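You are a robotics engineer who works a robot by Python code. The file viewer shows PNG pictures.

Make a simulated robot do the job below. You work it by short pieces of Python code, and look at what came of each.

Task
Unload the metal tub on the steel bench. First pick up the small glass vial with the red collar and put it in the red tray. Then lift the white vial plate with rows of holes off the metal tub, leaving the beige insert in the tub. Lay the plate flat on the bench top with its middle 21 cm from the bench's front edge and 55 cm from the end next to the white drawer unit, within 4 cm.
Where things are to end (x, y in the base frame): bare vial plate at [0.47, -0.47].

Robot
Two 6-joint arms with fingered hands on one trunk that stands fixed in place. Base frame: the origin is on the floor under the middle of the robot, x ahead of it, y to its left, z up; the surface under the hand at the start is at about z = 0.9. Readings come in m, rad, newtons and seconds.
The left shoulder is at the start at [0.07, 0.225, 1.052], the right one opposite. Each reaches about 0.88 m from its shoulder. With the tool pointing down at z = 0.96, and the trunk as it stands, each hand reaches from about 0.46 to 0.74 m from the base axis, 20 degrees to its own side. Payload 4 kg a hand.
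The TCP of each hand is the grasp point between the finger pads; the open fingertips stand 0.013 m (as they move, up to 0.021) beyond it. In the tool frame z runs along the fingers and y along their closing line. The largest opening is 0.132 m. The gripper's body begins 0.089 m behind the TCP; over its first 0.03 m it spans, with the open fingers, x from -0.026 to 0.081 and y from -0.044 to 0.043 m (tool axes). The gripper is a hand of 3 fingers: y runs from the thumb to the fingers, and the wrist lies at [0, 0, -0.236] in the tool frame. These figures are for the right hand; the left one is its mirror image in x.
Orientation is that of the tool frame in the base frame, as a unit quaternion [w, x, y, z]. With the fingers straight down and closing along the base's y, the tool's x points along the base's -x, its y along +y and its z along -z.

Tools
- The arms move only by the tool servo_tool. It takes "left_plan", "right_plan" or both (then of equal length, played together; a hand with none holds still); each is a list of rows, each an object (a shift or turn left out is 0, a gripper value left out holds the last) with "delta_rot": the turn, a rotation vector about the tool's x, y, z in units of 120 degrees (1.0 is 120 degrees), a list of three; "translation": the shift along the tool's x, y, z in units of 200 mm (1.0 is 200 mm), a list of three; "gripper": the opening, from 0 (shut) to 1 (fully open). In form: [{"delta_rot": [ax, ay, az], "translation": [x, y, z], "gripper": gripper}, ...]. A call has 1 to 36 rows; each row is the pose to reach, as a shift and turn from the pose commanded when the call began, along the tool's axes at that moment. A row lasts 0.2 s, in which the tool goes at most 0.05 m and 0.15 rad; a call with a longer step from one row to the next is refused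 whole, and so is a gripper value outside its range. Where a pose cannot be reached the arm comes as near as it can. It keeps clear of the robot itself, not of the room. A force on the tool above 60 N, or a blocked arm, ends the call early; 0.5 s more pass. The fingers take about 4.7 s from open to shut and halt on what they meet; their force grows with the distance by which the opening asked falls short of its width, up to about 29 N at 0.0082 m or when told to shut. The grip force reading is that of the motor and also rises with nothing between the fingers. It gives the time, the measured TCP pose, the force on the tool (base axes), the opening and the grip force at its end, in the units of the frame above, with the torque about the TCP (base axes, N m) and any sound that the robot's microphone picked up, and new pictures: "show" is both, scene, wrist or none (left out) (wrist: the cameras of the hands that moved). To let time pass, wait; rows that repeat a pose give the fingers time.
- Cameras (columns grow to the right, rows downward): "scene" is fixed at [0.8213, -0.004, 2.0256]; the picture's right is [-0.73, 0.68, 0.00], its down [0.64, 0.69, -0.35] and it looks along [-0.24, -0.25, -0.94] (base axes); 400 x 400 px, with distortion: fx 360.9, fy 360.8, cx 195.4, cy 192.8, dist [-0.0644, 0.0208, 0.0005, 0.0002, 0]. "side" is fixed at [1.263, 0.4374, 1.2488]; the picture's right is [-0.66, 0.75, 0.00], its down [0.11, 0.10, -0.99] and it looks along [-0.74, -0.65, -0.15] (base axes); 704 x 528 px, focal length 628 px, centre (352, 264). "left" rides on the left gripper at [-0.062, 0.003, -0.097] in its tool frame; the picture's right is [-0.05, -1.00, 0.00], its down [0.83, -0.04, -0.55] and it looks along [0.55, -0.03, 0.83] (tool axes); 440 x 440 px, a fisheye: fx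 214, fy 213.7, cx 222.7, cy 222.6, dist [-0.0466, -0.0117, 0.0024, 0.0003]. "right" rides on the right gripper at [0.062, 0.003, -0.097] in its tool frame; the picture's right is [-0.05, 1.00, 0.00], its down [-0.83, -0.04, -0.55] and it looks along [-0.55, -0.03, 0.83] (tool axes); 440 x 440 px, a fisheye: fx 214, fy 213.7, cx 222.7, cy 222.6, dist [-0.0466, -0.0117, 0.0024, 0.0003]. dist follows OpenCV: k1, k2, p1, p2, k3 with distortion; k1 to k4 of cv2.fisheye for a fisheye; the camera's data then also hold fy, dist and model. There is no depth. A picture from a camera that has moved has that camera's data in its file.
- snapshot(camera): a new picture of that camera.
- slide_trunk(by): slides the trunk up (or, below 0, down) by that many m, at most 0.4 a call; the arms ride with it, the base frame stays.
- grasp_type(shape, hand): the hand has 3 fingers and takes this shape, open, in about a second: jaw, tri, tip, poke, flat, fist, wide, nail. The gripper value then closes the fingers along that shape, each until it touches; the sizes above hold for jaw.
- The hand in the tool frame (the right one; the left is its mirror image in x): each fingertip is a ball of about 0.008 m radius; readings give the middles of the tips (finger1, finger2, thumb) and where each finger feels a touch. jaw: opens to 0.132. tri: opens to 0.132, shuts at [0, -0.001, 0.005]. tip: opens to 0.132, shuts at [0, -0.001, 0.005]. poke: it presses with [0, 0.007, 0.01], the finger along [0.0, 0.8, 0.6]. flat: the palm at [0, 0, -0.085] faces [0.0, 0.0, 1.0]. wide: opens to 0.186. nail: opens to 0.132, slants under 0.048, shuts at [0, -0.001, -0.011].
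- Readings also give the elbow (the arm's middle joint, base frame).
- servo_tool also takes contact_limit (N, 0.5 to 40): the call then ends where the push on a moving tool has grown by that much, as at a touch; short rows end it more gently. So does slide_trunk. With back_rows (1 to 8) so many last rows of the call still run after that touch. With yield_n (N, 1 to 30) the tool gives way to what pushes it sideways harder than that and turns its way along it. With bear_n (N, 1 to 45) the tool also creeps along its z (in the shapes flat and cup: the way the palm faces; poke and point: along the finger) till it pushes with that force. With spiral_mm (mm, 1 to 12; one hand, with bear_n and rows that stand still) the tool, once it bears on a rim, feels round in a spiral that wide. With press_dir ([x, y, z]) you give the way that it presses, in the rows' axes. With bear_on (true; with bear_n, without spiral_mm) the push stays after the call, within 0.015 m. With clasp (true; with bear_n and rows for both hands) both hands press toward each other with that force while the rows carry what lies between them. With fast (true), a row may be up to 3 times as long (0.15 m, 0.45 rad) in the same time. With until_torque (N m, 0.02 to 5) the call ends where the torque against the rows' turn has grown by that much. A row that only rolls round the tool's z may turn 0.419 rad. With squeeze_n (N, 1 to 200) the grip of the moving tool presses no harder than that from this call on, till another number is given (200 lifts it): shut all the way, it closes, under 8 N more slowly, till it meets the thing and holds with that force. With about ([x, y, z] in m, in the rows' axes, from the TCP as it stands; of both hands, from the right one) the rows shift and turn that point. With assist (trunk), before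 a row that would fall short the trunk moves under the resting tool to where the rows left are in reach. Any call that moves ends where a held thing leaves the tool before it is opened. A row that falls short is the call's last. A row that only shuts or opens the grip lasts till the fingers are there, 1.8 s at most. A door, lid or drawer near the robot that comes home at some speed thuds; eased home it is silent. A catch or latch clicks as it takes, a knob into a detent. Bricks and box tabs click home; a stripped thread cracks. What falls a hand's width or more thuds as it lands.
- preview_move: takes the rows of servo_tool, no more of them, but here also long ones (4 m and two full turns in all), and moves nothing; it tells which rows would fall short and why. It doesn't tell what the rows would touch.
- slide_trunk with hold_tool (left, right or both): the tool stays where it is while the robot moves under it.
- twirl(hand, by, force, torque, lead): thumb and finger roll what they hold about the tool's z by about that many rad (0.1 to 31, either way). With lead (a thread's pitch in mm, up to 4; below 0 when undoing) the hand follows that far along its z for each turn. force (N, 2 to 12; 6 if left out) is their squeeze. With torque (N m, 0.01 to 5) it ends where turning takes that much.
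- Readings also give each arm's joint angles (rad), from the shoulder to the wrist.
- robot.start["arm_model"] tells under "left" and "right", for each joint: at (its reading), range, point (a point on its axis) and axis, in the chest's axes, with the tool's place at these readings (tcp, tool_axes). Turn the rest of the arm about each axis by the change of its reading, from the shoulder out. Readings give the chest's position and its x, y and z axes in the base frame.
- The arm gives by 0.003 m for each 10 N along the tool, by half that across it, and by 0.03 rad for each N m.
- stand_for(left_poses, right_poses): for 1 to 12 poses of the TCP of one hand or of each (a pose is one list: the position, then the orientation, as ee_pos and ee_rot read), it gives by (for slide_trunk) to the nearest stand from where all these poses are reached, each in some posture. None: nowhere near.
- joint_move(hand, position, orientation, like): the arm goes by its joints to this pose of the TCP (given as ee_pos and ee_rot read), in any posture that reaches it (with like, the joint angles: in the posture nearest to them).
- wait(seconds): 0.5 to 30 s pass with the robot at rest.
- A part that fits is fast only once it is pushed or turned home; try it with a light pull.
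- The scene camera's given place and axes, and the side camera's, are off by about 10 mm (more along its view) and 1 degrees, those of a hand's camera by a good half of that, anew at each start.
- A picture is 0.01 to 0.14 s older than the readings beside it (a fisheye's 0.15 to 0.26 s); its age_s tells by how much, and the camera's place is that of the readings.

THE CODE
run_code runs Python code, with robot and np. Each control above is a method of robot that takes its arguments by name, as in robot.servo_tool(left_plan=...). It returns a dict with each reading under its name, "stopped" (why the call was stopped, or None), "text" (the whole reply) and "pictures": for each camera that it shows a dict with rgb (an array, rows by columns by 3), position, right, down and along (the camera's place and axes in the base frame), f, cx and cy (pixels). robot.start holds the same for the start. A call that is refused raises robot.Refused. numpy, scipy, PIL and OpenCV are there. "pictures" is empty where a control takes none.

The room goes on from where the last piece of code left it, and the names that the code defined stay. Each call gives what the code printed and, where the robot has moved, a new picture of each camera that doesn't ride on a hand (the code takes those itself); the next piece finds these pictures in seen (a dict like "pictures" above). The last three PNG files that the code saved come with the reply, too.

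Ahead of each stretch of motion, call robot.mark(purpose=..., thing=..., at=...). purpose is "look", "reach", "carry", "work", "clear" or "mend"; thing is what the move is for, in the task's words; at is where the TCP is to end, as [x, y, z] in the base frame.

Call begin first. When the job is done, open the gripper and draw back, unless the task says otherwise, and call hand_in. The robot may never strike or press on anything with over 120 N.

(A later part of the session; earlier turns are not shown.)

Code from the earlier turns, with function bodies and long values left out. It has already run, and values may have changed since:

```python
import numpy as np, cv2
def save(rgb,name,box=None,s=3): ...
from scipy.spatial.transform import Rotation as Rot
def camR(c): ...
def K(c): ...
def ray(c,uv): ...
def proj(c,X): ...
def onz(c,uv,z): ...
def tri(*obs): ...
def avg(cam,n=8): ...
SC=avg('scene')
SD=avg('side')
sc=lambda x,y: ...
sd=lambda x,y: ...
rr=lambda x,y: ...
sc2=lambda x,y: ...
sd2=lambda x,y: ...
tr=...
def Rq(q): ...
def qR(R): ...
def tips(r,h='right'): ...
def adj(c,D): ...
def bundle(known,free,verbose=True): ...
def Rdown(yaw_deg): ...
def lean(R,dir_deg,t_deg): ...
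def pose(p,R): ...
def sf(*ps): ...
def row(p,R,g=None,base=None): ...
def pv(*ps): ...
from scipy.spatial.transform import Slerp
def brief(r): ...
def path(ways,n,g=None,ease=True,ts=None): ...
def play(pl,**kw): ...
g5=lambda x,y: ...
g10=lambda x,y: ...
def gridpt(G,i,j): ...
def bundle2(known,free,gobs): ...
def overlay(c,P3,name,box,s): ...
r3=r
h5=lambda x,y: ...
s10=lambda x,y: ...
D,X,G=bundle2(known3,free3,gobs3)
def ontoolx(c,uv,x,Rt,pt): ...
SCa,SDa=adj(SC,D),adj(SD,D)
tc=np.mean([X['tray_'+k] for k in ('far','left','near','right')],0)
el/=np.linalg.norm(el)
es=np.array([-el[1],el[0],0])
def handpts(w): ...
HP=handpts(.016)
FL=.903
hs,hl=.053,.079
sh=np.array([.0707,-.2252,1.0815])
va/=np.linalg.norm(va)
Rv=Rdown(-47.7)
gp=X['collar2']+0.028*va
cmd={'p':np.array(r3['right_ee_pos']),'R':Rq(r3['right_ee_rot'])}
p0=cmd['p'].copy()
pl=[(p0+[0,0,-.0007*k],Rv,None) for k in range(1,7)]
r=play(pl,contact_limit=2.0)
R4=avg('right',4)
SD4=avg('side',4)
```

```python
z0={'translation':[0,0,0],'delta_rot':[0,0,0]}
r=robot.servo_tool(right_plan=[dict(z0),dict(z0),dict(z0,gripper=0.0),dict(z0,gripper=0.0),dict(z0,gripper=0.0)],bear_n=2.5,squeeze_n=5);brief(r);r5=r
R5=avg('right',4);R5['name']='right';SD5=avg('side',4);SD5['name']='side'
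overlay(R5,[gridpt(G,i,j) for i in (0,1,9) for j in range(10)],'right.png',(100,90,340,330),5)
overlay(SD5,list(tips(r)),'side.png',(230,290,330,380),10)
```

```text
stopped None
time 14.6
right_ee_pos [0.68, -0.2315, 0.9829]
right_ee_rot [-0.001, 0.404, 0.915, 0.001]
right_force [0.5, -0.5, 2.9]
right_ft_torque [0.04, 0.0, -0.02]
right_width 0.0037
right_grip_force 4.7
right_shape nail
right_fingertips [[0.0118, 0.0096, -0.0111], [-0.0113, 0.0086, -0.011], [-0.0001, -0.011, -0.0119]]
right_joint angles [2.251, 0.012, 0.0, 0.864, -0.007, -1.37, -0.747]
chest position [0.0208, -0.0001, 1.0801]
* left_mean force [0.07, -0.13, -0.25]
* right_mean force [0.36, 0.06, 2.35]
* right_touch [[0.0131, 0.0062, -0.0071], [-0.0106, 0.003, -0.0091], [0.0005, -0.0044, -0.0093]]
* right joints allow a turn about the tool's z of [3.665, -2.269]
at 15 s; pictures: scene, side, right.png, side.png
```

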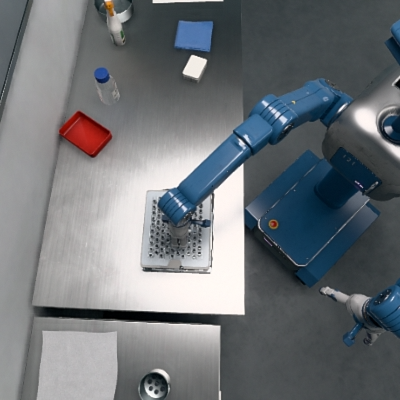

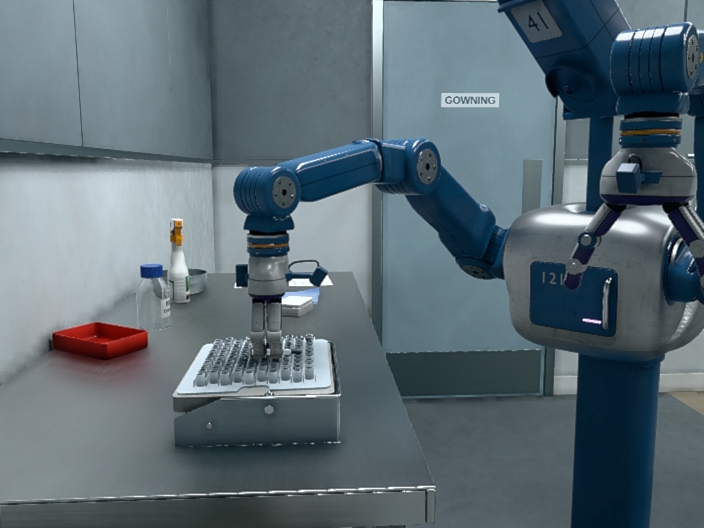

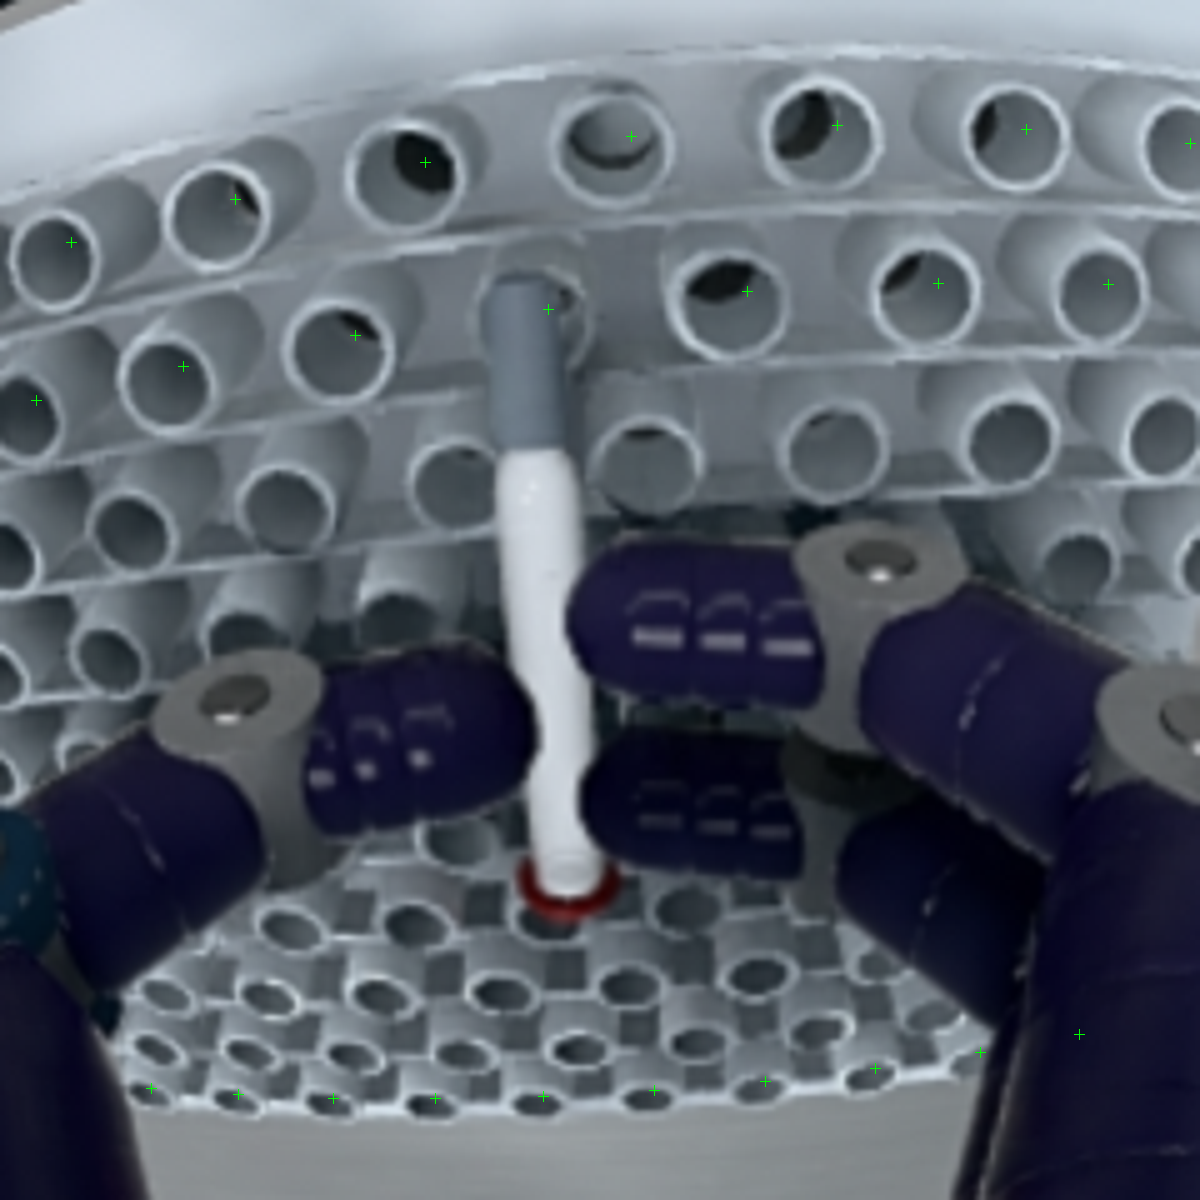

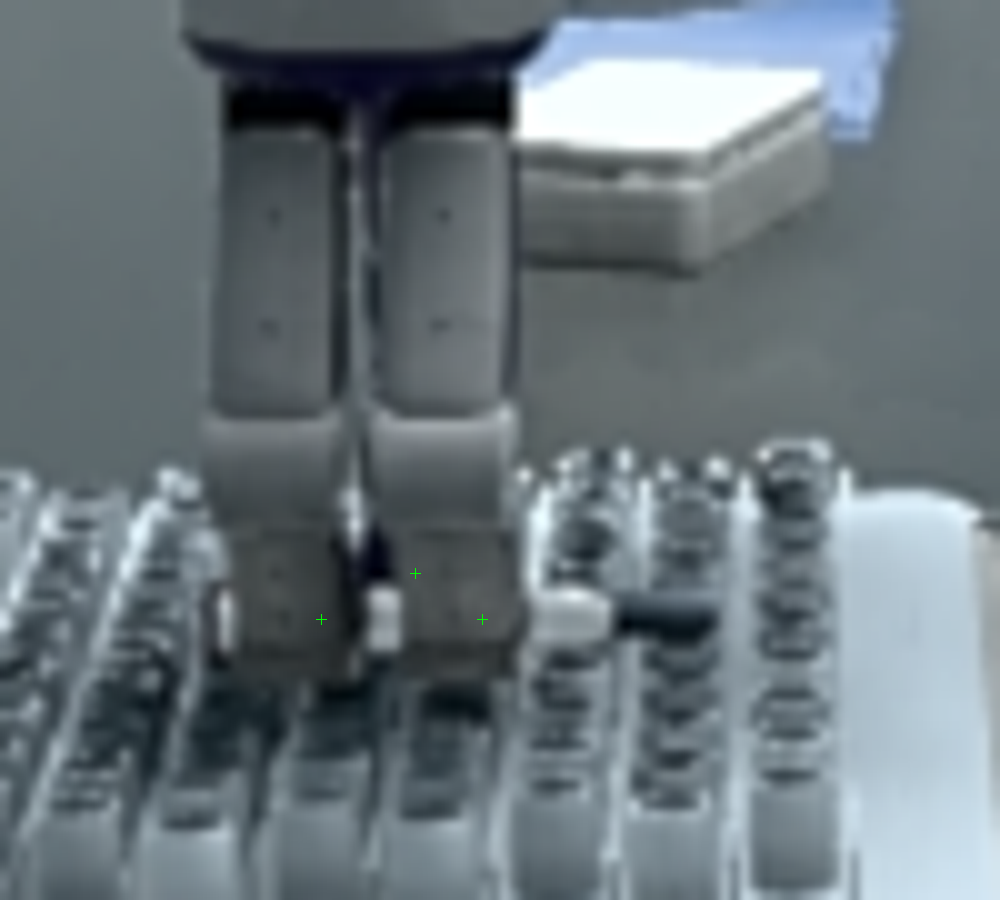

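```python
cmd={'p':np.array(r['right_ee_pos'])+[0,0,-.0007],'R':Rv}
robot.mark(purpose='carry',thing='small glass vial with the red collar',at=[.685,-.72,.927])
p0=cmd['p'].copy()
pl=[(p0+[0,0,dz],Rv,None) for dz in (.004,.011,.019,.027,.035)]
print(robot.preview_move(right_plan=[row(*w) for w in pl])['text'])
r=play(pl);brief(r);r6=r
R6=avg('right',4);R6['name']='right';SD6=avg('side',4);SD6['name']='side'
save(R6['rgb'],'right.png',(100,90,340,330),5)
save(SD6['rgb'],'side.png',(230,290,330,380),10)
```

```text
every row is in reach
right fingertips at the last pose, as now bent (base frame): [[0.679, -0.216, 1.028], [0.694, -0.234, 1.028], [0.671, -0.239, 1.029]]
stopped None
time 15.9
right_ee_pos [0.6789, -0.2323, 1.0173]
right_ee_rot [-0.002, 0.404, 0.915, 0.0]
right_force [-0.1, -0.5, -0.5]
right_ft_torque [0.03, 0.0, -0.02]
right_width 0.0036
right_grip_force 4.8
right_shape nail
right_fingertips [[0.0118, 0.0096, -0.0111], [-0.0113, 0.0086, -0.011], [-0.0001, -0.011, -0.0119]]
right_joint angles [2.265, 0.01, 0.0, 0.78, -0.007, -1.468, -0.747]
chest position [0.0207, -0.0001, 1.0801]
* right_touch [[0.0121, 0.0028, -0.0089], [-0.0109, 0.0026, -0.0082], [-0.0001, -0.0041, -0.0087]]
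* right joints allow a turn about the tool's z of [3.665, -2.269]
at 16 s; pictures: scene, side, right.png, side.png
```

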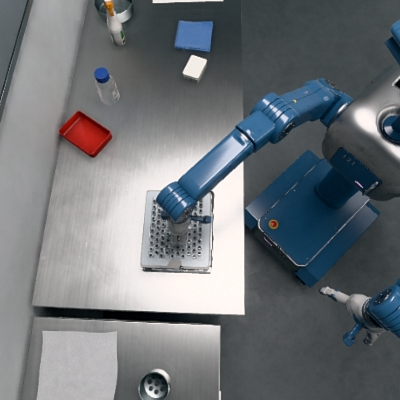

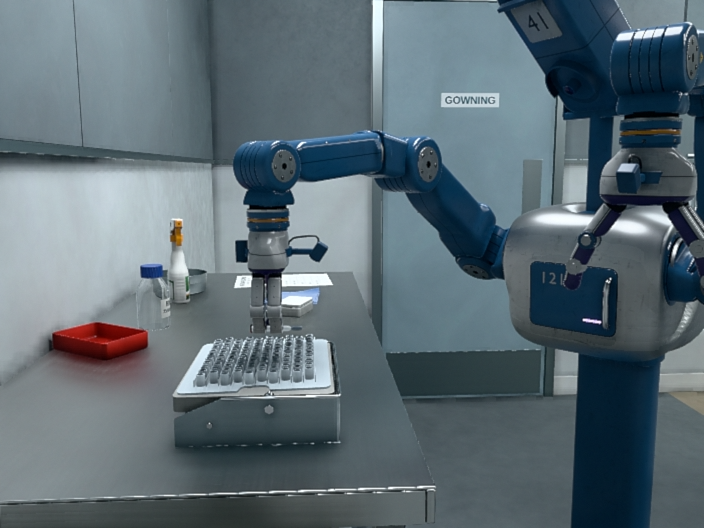

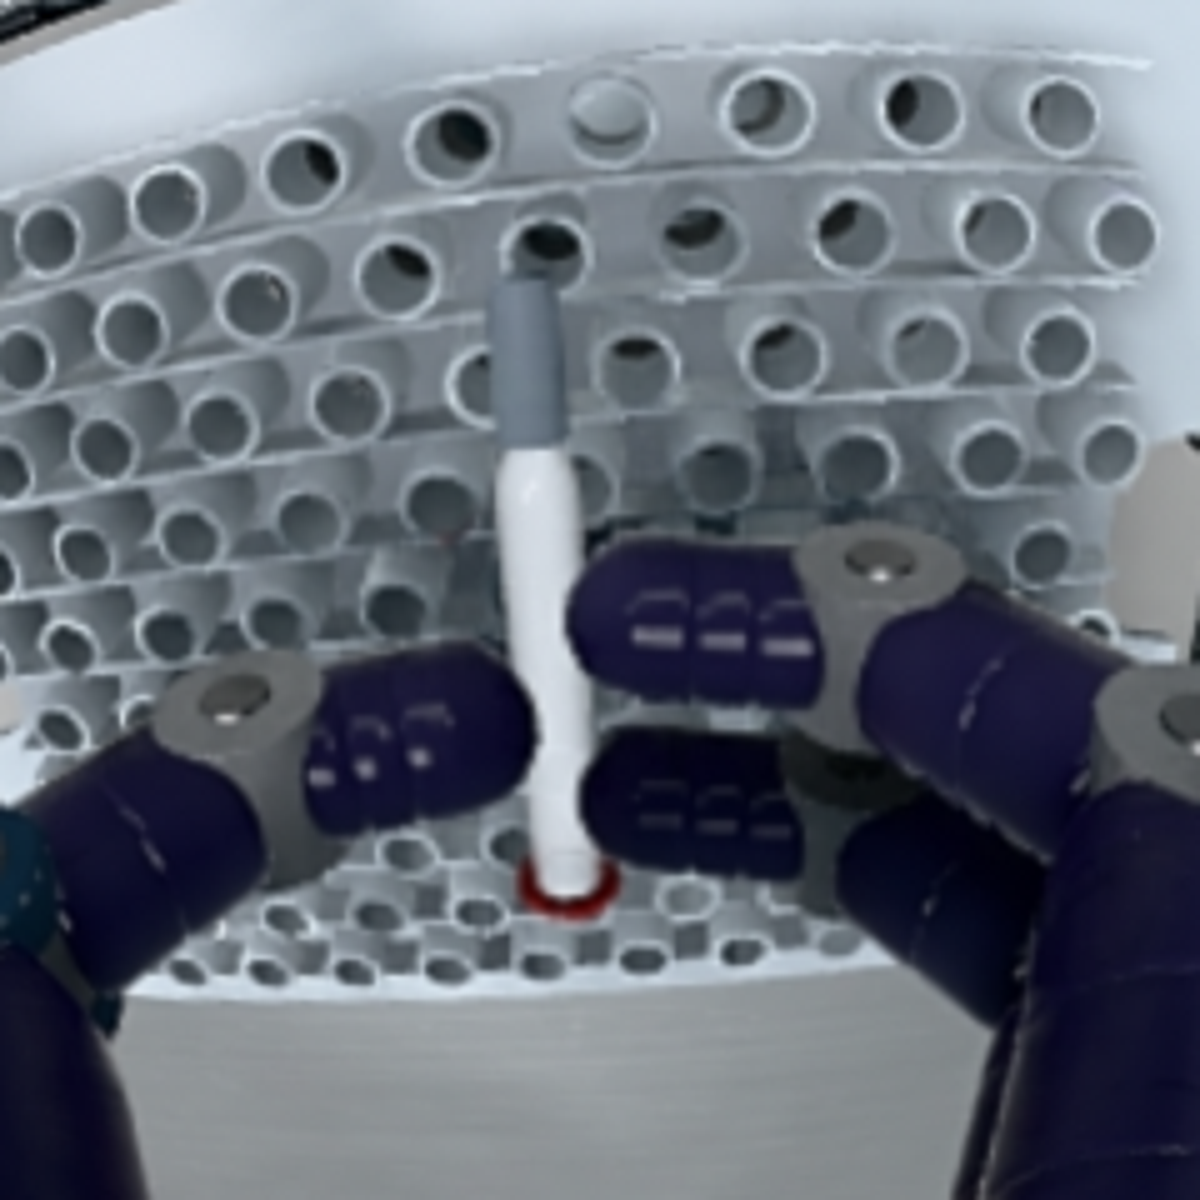

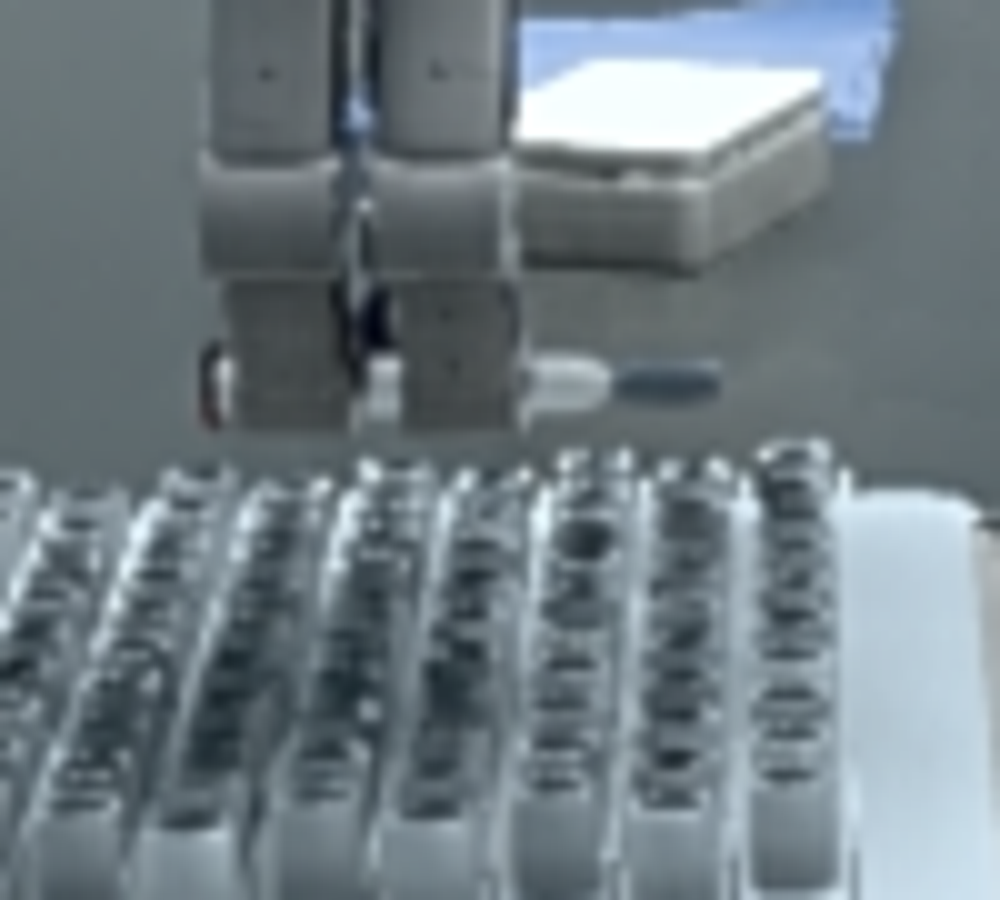

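```python
Rtray=lean(Rdown(-45),-39,40)
Rmid=Slerp([0,1],Rot.from_matrix([Rv,Rtray]))(.42).as_matrix()
pl=path([([.680,-.435,1.025],Rmid),([.684,-.716,.972],Rtray)],17)
print(robot.preview_move(right_plan=[row(*w) for w in pl]+[row([.686,-.718,.926],Rtray)])['text'])
r=play(pl+[pl[-1]]);brief(r);r7=r
print(qR(Rtray))
R7=avg('right',4);R7['name']='right';SD7=avg('side',4);SD7['name']='side';SC7=avg('scene',4);SC7['name']='scene'
TC=[X['tray_'+k] for k in ('far','left','near','right')]
overlay(R7,TC+list(tips(r)),'right.png',(40,40,400,400),3)
overlay(SD7,TC+list(tips(r)),'side.png',(30,240,230,380),6)
overlay(SC7,TC+list(tips(r)),'scene.png',(45,85,155,175),10)
```

```text
every row is in reach
right fingertips at the last pose, as now bent (base frame): [[0.68, -0.7, 0.929], [0.692, -0.714, 0.944], [0.671, -0.721, 0.936]]
stopped None
time 20.1
right_ee_pos [0.6831, -0.7167, 0.9746]
right_ee_rot [0.326, 0.361, 0.868, -0.098]
right_force [0.2, -0.7, 0.6]
right_ft_torque [0.02, 0.01, 0.01]
right_width 0.0036
right_grip_force 4.8
right_shape nail
right_fingertips [[0.0123, 0.0092, -0.0109], [-0.0113, 0.0086, -0.011], [-0.0001, -0.011, -0.0119]]
right_joint angles [2.189, 0.738, 0.0, 0.675, -0.517, -0.693, -1.281]
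chest position [0.0206, -0.0002, 1.0801]
* right_touch [[0.0119, 0.0031, -0.0093], [-0.0113, 0.0027, -0.008], [0.001, -0.0036, -0.0094]]
* right joints allow a turn about the tool's z of [4.363, -1.571]
[np.float64(0.32793566314309897), np.float64(0.3596047974904981), np.float64(0.8681627791959909), np.float64(-0.09713896890232479)]
at 20 s; pictures: scene, side, right.png, side.png, scene.png
```

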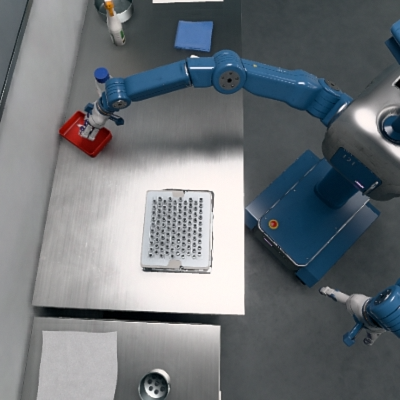

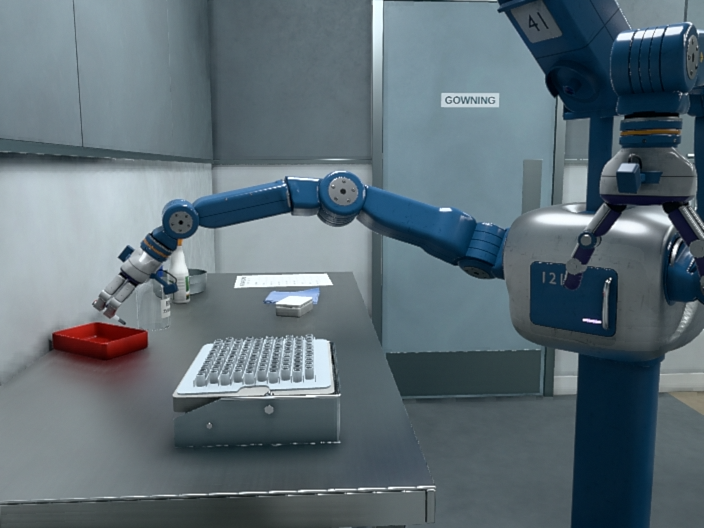

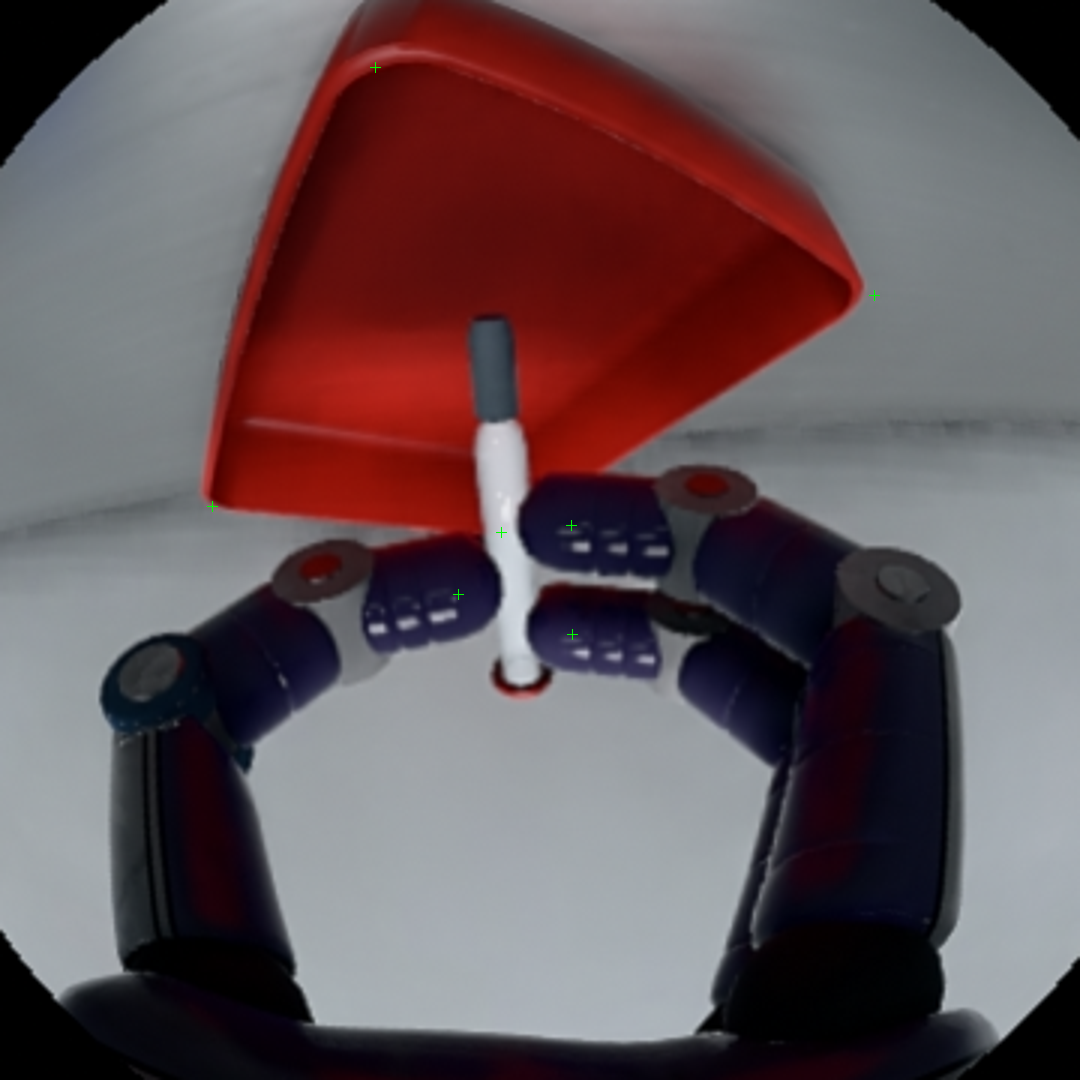

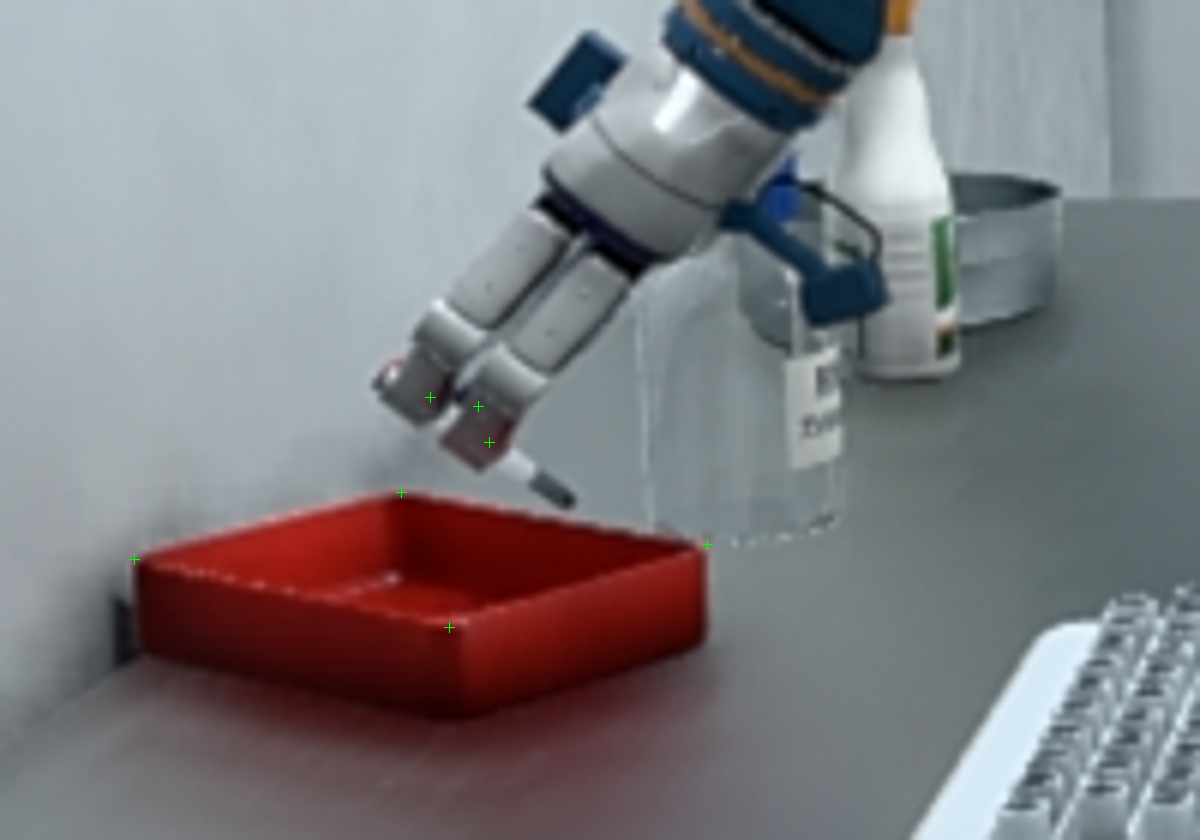

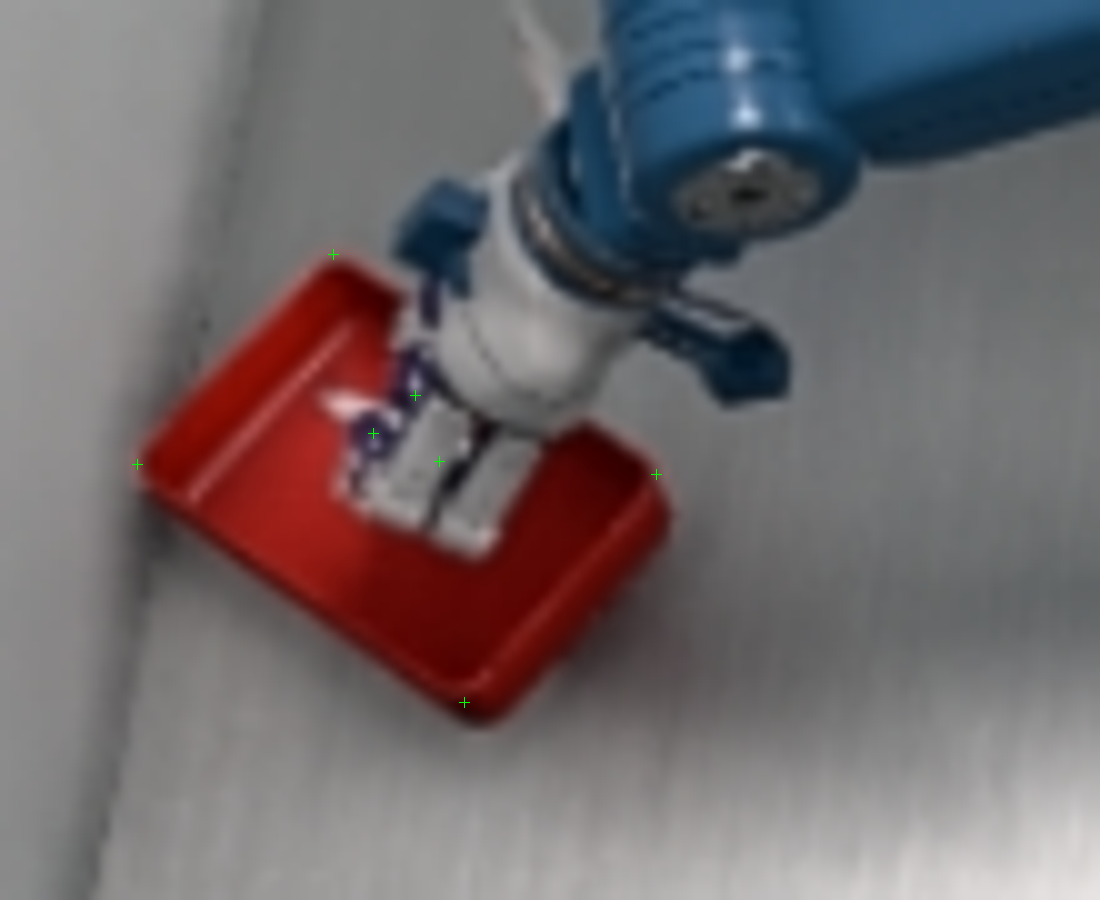

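```python
def clear(p,R,w=.016):
    H=handpts(w);WW=p+H[:,:3]@R.T-tc
    din=np.minimum(hs-np.abs(WW@es),hl-np.abs(WW@el));c=np.hypot(din,np.maximum(WW[:,2],0))-H[:,3];return c.min(),c.argmin()
pT=np.array([.6845,-.7185,.9285]);print(clear(pT,Rtray))
tipw=pT+Rtray@[.045,-.001,-.0073];print(tipw,(tipw-tc)@es,(tipw-tc)@el)
print('tip seen',tri((adj(R7,D),(40+491/3-.5,40+320/3-.5)),(adj(SD7,D),(30+572/6-.5,240+503/6-.5))),np.array(r['right_ee_pos'])+Rq(r['right_ee_rot'])@[.045,-.001,-.0073])
cmd['p']=np.array(r['right_ee_pos'])+[0,0,-.001]
pl=path([(pT,Rtray)],8)
r=play(pl,contact_limit=2.5);brief(r);r8=r
R8=avg('right',4);R8['name']='right';SD8=avg('side',4);SD8['name']='side'
overlay(R8,TC,'right.png',(40,40,400,400),3)
overlay(SD8,TC,'side.png',(30,240,230,380),6)
```

```text
(np.float64(0.005470450161021764), np.int64(43))
[ 0.6565 -0.691   0.9053] -0.020283475296896048 -0.046704968705288646
tip seen (array([ 0.6548, -0.6891,  0.9519]), [0.0014, 0.0014]) [ 0.6551 -0.6891  0.9515]
stopped None
time 22.9
right_ee_pos [0.6843, -0.7184, 0.9292]
right_ee_rot [0.326, 0.358, 0.87, -0.095]
right_force [0.6, -0.1, 1.2]
right_ft_torque [-0.02, -0.02, -0.02]
right_width 0.0036
right_grip_force 4.7
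right_shape nail
right_fingertips [[0.0123, 0.0092, -0.0109], [-0.0113, 0.0086, -0.011], [-0.0001, -0.011, -0.0119]]
right_joint angles [2.115, 0.749, 0.0, 0.7, -0.478, -0.604, -1.29]
chest position [0.021, -0.0002, 1.0801]
* right_touch [[0.012, 0.0036, -0.0092], [-0.0108, 0.0029, -0.008], [-0.0001, -0.0045, -0.0089]]
* right joints allow a turn about the tool's z of [4.363, -1.571]
at 23 s; pictures: scene, side, right.png, side.png
```

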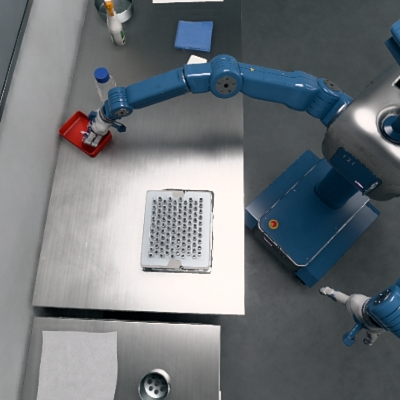

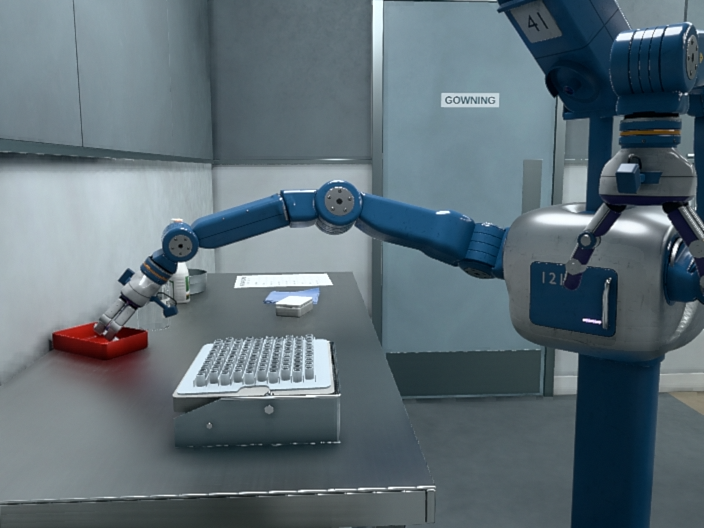

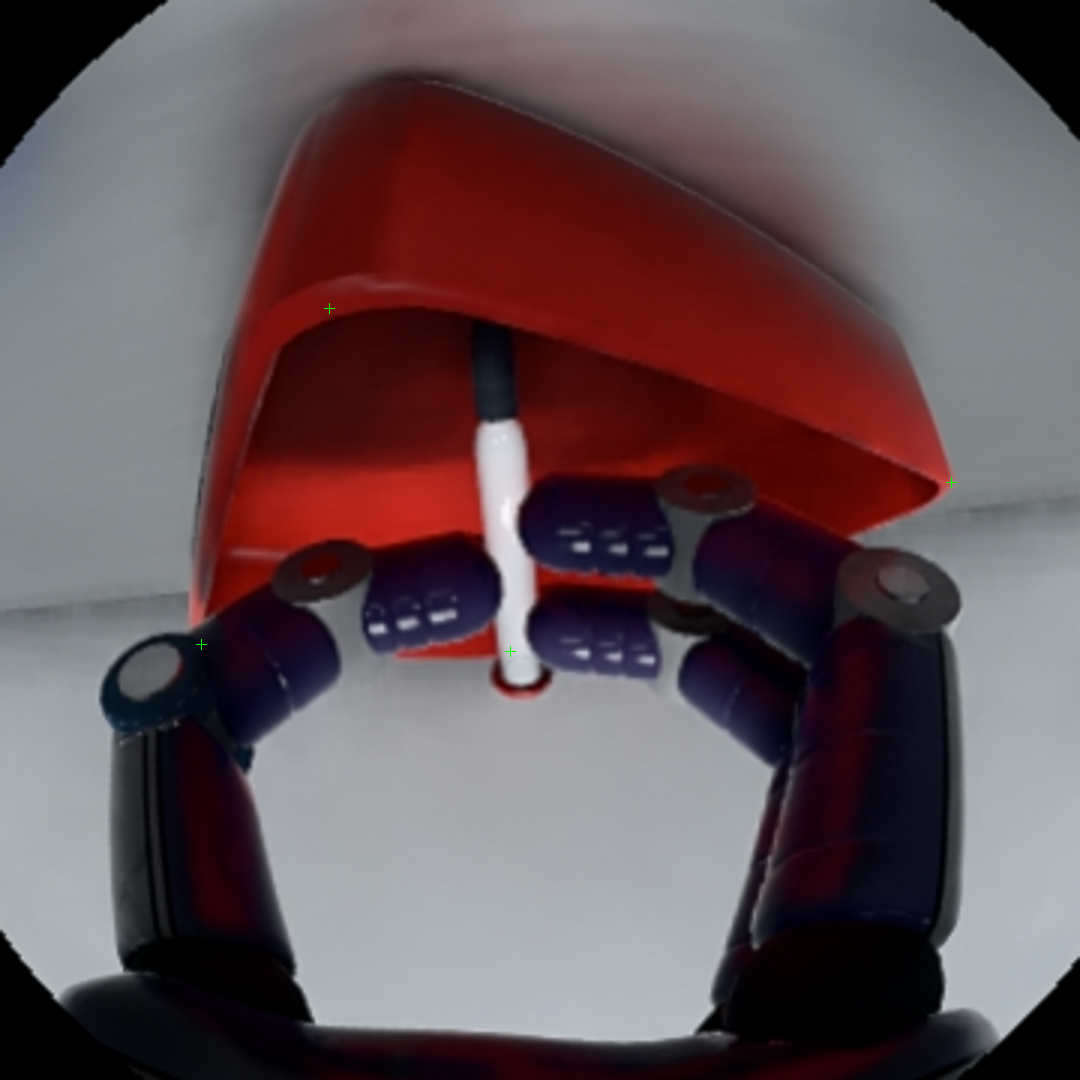

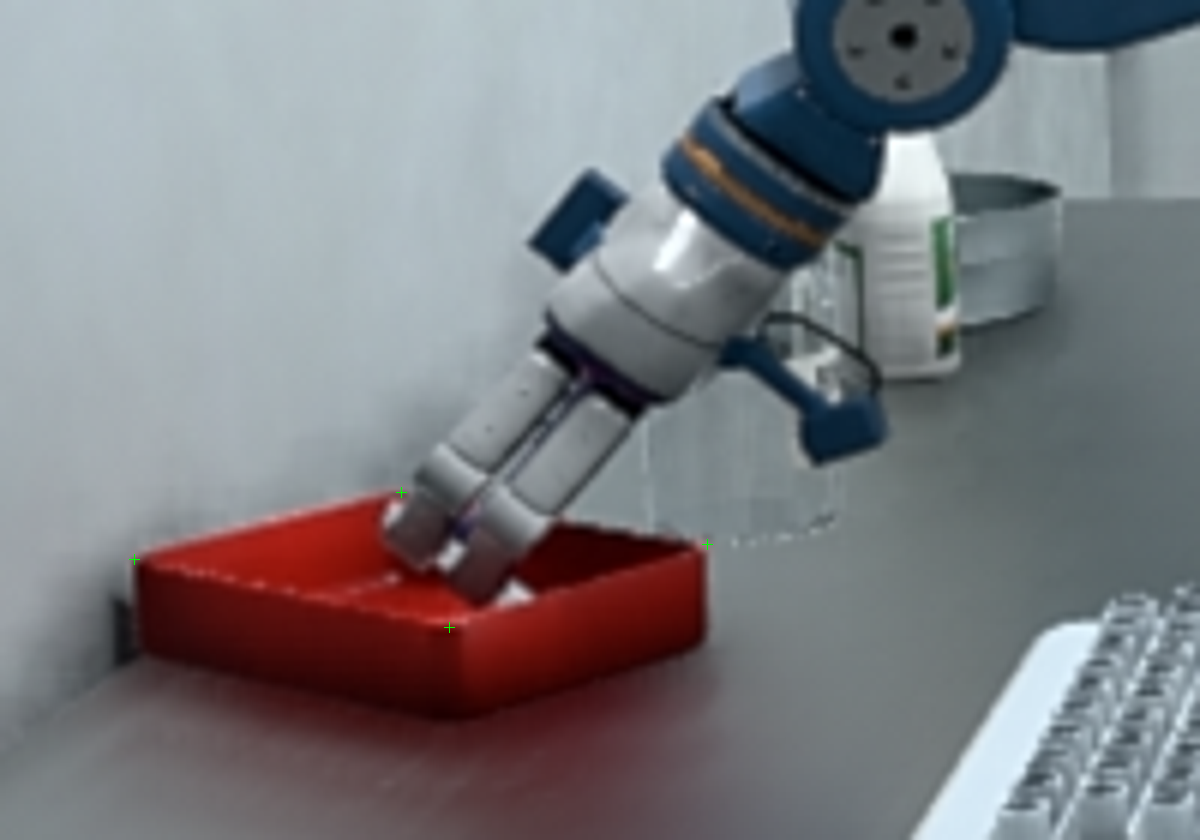

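```python
robot.mark(purpose='clear',thing='small glass vial with the red collar',at=[.675,-.705,.985])
p1=pT+[0,0,-.001]
pl=[(p1,Rtray,.055),(p1,Rtray,.085),(p1,Rtray,.125),(p1+[0,0,.004],Rtray,.125),(p1+[-.001,.001,.016],Rtray,.125),(p1+[-.003,.004,.036],Rtray,.15),(np.array([.675,-.705,.985]),Rtray,.19)]
r=play(pl);brief(r);r9=r
R9=avg('right',4);R9['name']='right';SD9=avg('side',4);SD9['name']='side';SC9=avg('scene',4);SC9['name']='scene'
overlay(R9,TC,'right.png',(40,10,400,370),3)
overlay(SD9,[gridpt(G,i,j) for i in range(10) for j in (0,9)],'side.png',(165,320,355,420),7)
overlay(SC9,[gridpt(G,i,j) for i in range(10) for j in range(10)],'scene.png',(130,180,230,280),10)
```

```text
stopped None
time 25.5
right_ee_pos [0.6746, -0.7047, 0.9845]
right_ee_rot [0.326, 0.358, 0.87, -0.095]
right_force [-0.1, -0.2, 0.3]
right_ft_torque [0.0, -0.02, -0.02]
right_width 0.0233
right_grip_force 0.0
right_shape nail
right_fingertips [[0.0122, 0.0211, -0.0104], [-0.0121, 0.0196, -0.01], [-0.0004, -0.0213, -0.0119]]
right_joint angles [2.316, 0.757, 0.0, 0.829, -0.674, -0.668, -1.178]
chest position [0.0212, -0.0004, 1.0801]
* right joints allow a turn about the tool's z of [4.189, -1.745]
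at 25 s; pictures: scene, side, right.png, side.png, scene.png
```

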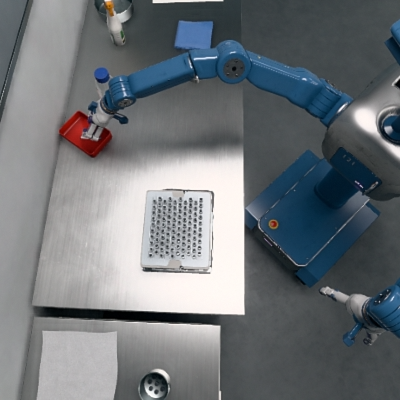

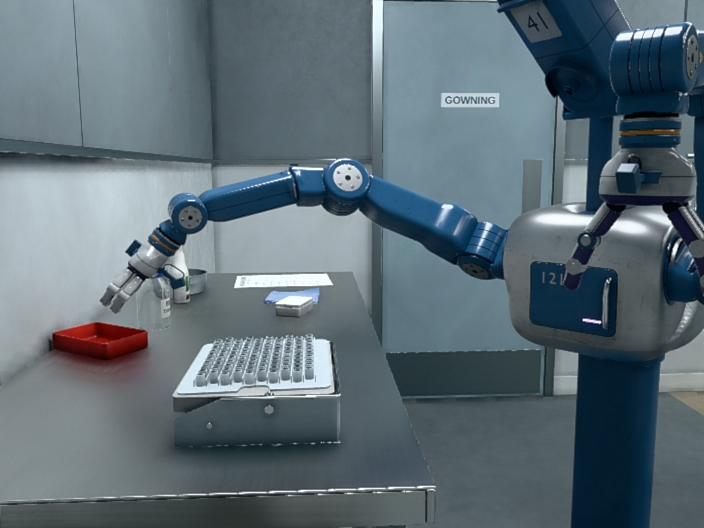

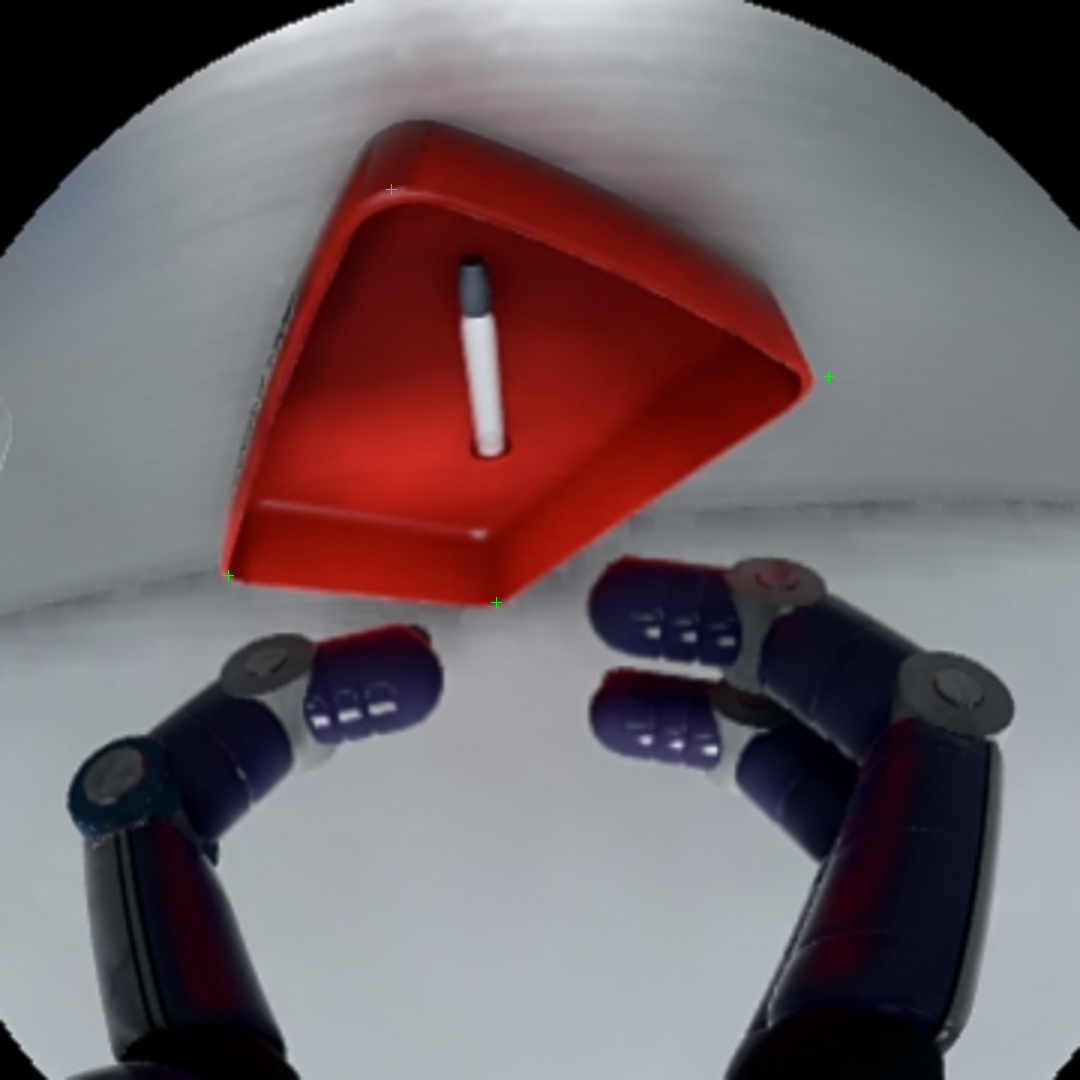

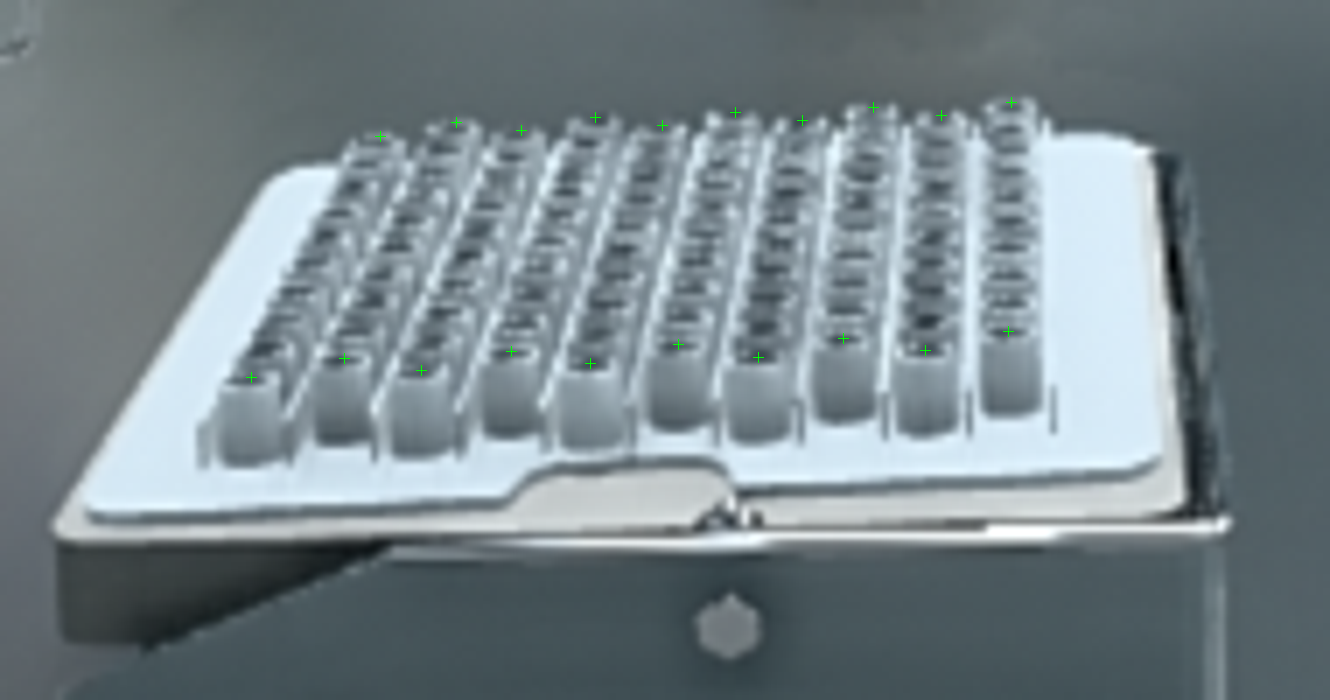

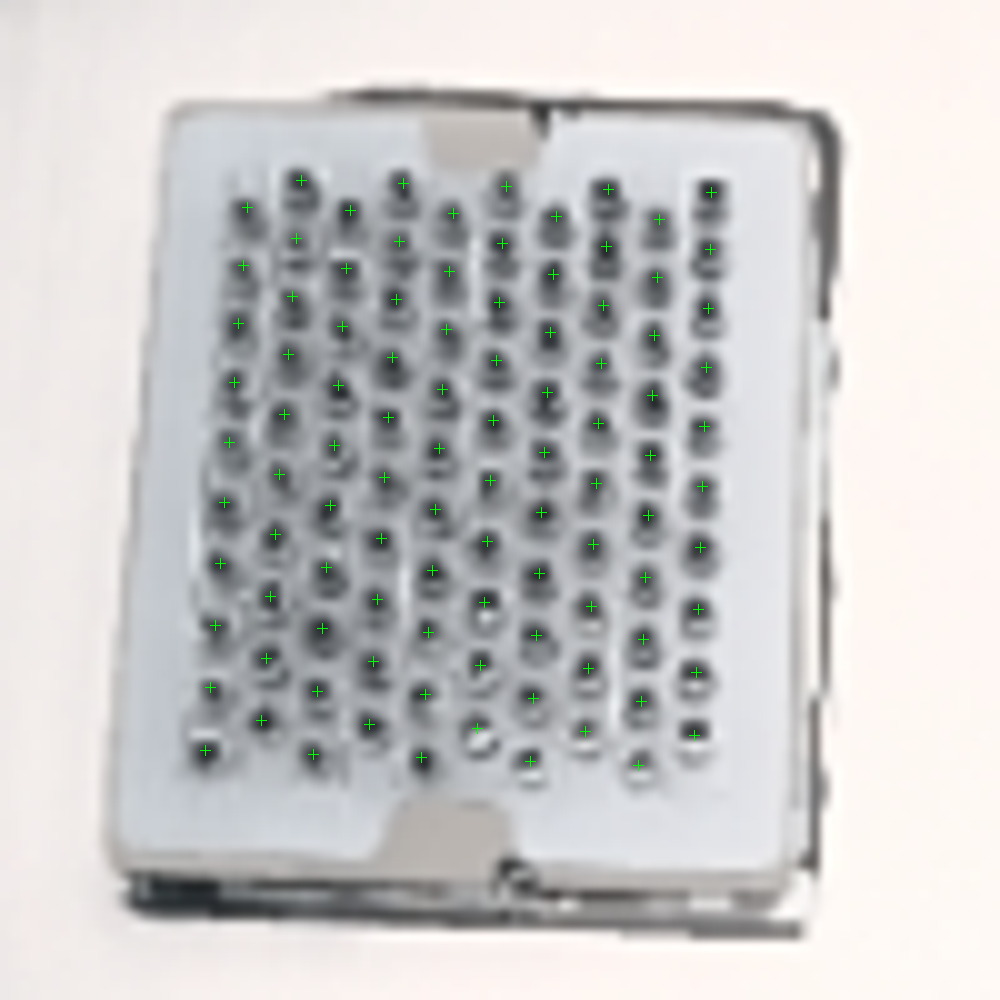

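```python
Rg=Rot.from_euler('ZYX',G[3:6]).as_matrix();ev,eu=Rg[:,0],Rg[:,1]
Rp=Rdown(-134.8)
gpl=G[:3]-0.0046*eu;print(gpl)
SCa=adj(SC,D)
print('box',[onz(SCa,p,.92) for p in [(183,75),(199,81),(207,61),(191,55)]])
robot.mark(purpose='reach',thing='white vial plate',at=[float(gpl[0]),float(gpl[1]),.968])
Rmid=Slerp([0,1],Rot.from_matrix([Rtray,Rp]))(.55).as_matrix()
pl=path([([.672,-.455,1.045],Rmid),([gpl[0],gpl[1],1.02],Rp)],19,g=1.0)
print(robot.preview_move(right_plan=[row(*w) for w in pl]+[row([gpl[0],gpl[1],.968],Rp),row([gpl[0],gpl[1],1.005],Rp),row([.467,-.473,1.0],Rp),row([.467,-.473,.897],Rp)])['text'])
r=play(pl,squeeze_n=12);brief(r)
r=robot.grasp_type(shape='wide',hand='right');brief(r);r10=r
R10=avg('right',4);R10['name']='right';SD10=avg('side',4);SD10['name']='side'
overlay(R10,list(tips(r))+[gridpt(G,i,j) for i in range(10) for j in range(10)],'right.png',(20,40,420,340),3)
overlay(SD10,list(tips(r)),'side.png',(160,240,370,420),6)
```

```text
[ 0.679  -0.2546  0.9873]
box [array([ 0.2664, -0.6844,  0.92  ]), array([ 0.2412, -0.6235,  0.92  ]), array([ 0.1554, -0.6708,  0.92  ]), array([ 0.1806, -0.7337,  0.92  ])]
every row is in reach
right fingertips at the last pose, as now bent (base frame): [[0.491, -0.478, 0.906], [0.473, -0.495, 0.905], [0.453, -0.457, 0.907]]
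stopped None
time 30.3
right_ee_pos [0.6801, -0.2547, 1.0185]
right_ee_rot [0.001, 0.924, 0.383, -0.003]
right_force [0.2, -0.2, -1.9]
right_ft_torque [-0.02, -0.01, 0.01]
right_width 0.1317
right_grip_force 0.2
right_shape nail
right_fingertips [[0.0124, 0.0739, 0.0048], [-0.0121, 0.0737, 0.0051], [-0.0002, -0.0751, 0.0026]]
right_joint angles [2.262, 0.051, 0.0, 0.771, -0.033, -1.475, 0.749]
chest position [0.0209, -0.0003, 1.0801]
* right joints allow a turn about the tool's z of [2.269, -3.665]
stopped None
time 31.2
right_ee_pos [0.6801, -0.2546, 1.0186]
right_ee_rot [0.001, 0.924, 0.383, -0.003]
right_force [-0.2, 0.1, 0.3]
right_ft_torque [0.0, -0.01, -0.03]
right_width 0.1857
right_grip_force 0.1
right_shape wide
right_fingertips [[0.0128, 0.102, -0.0122], [-0.0125, 0.1022, -0.0113], [-0.0005, -0.1009, -0.0153]]
right_joint angles [2.262, 0.051, 0.0, 0.771, -0.033, -1.475, 0.749]
chest position [0.0209, -0.0002, 1.0801]
at 31 s; pictures: scene, side, right.png, side.png
```

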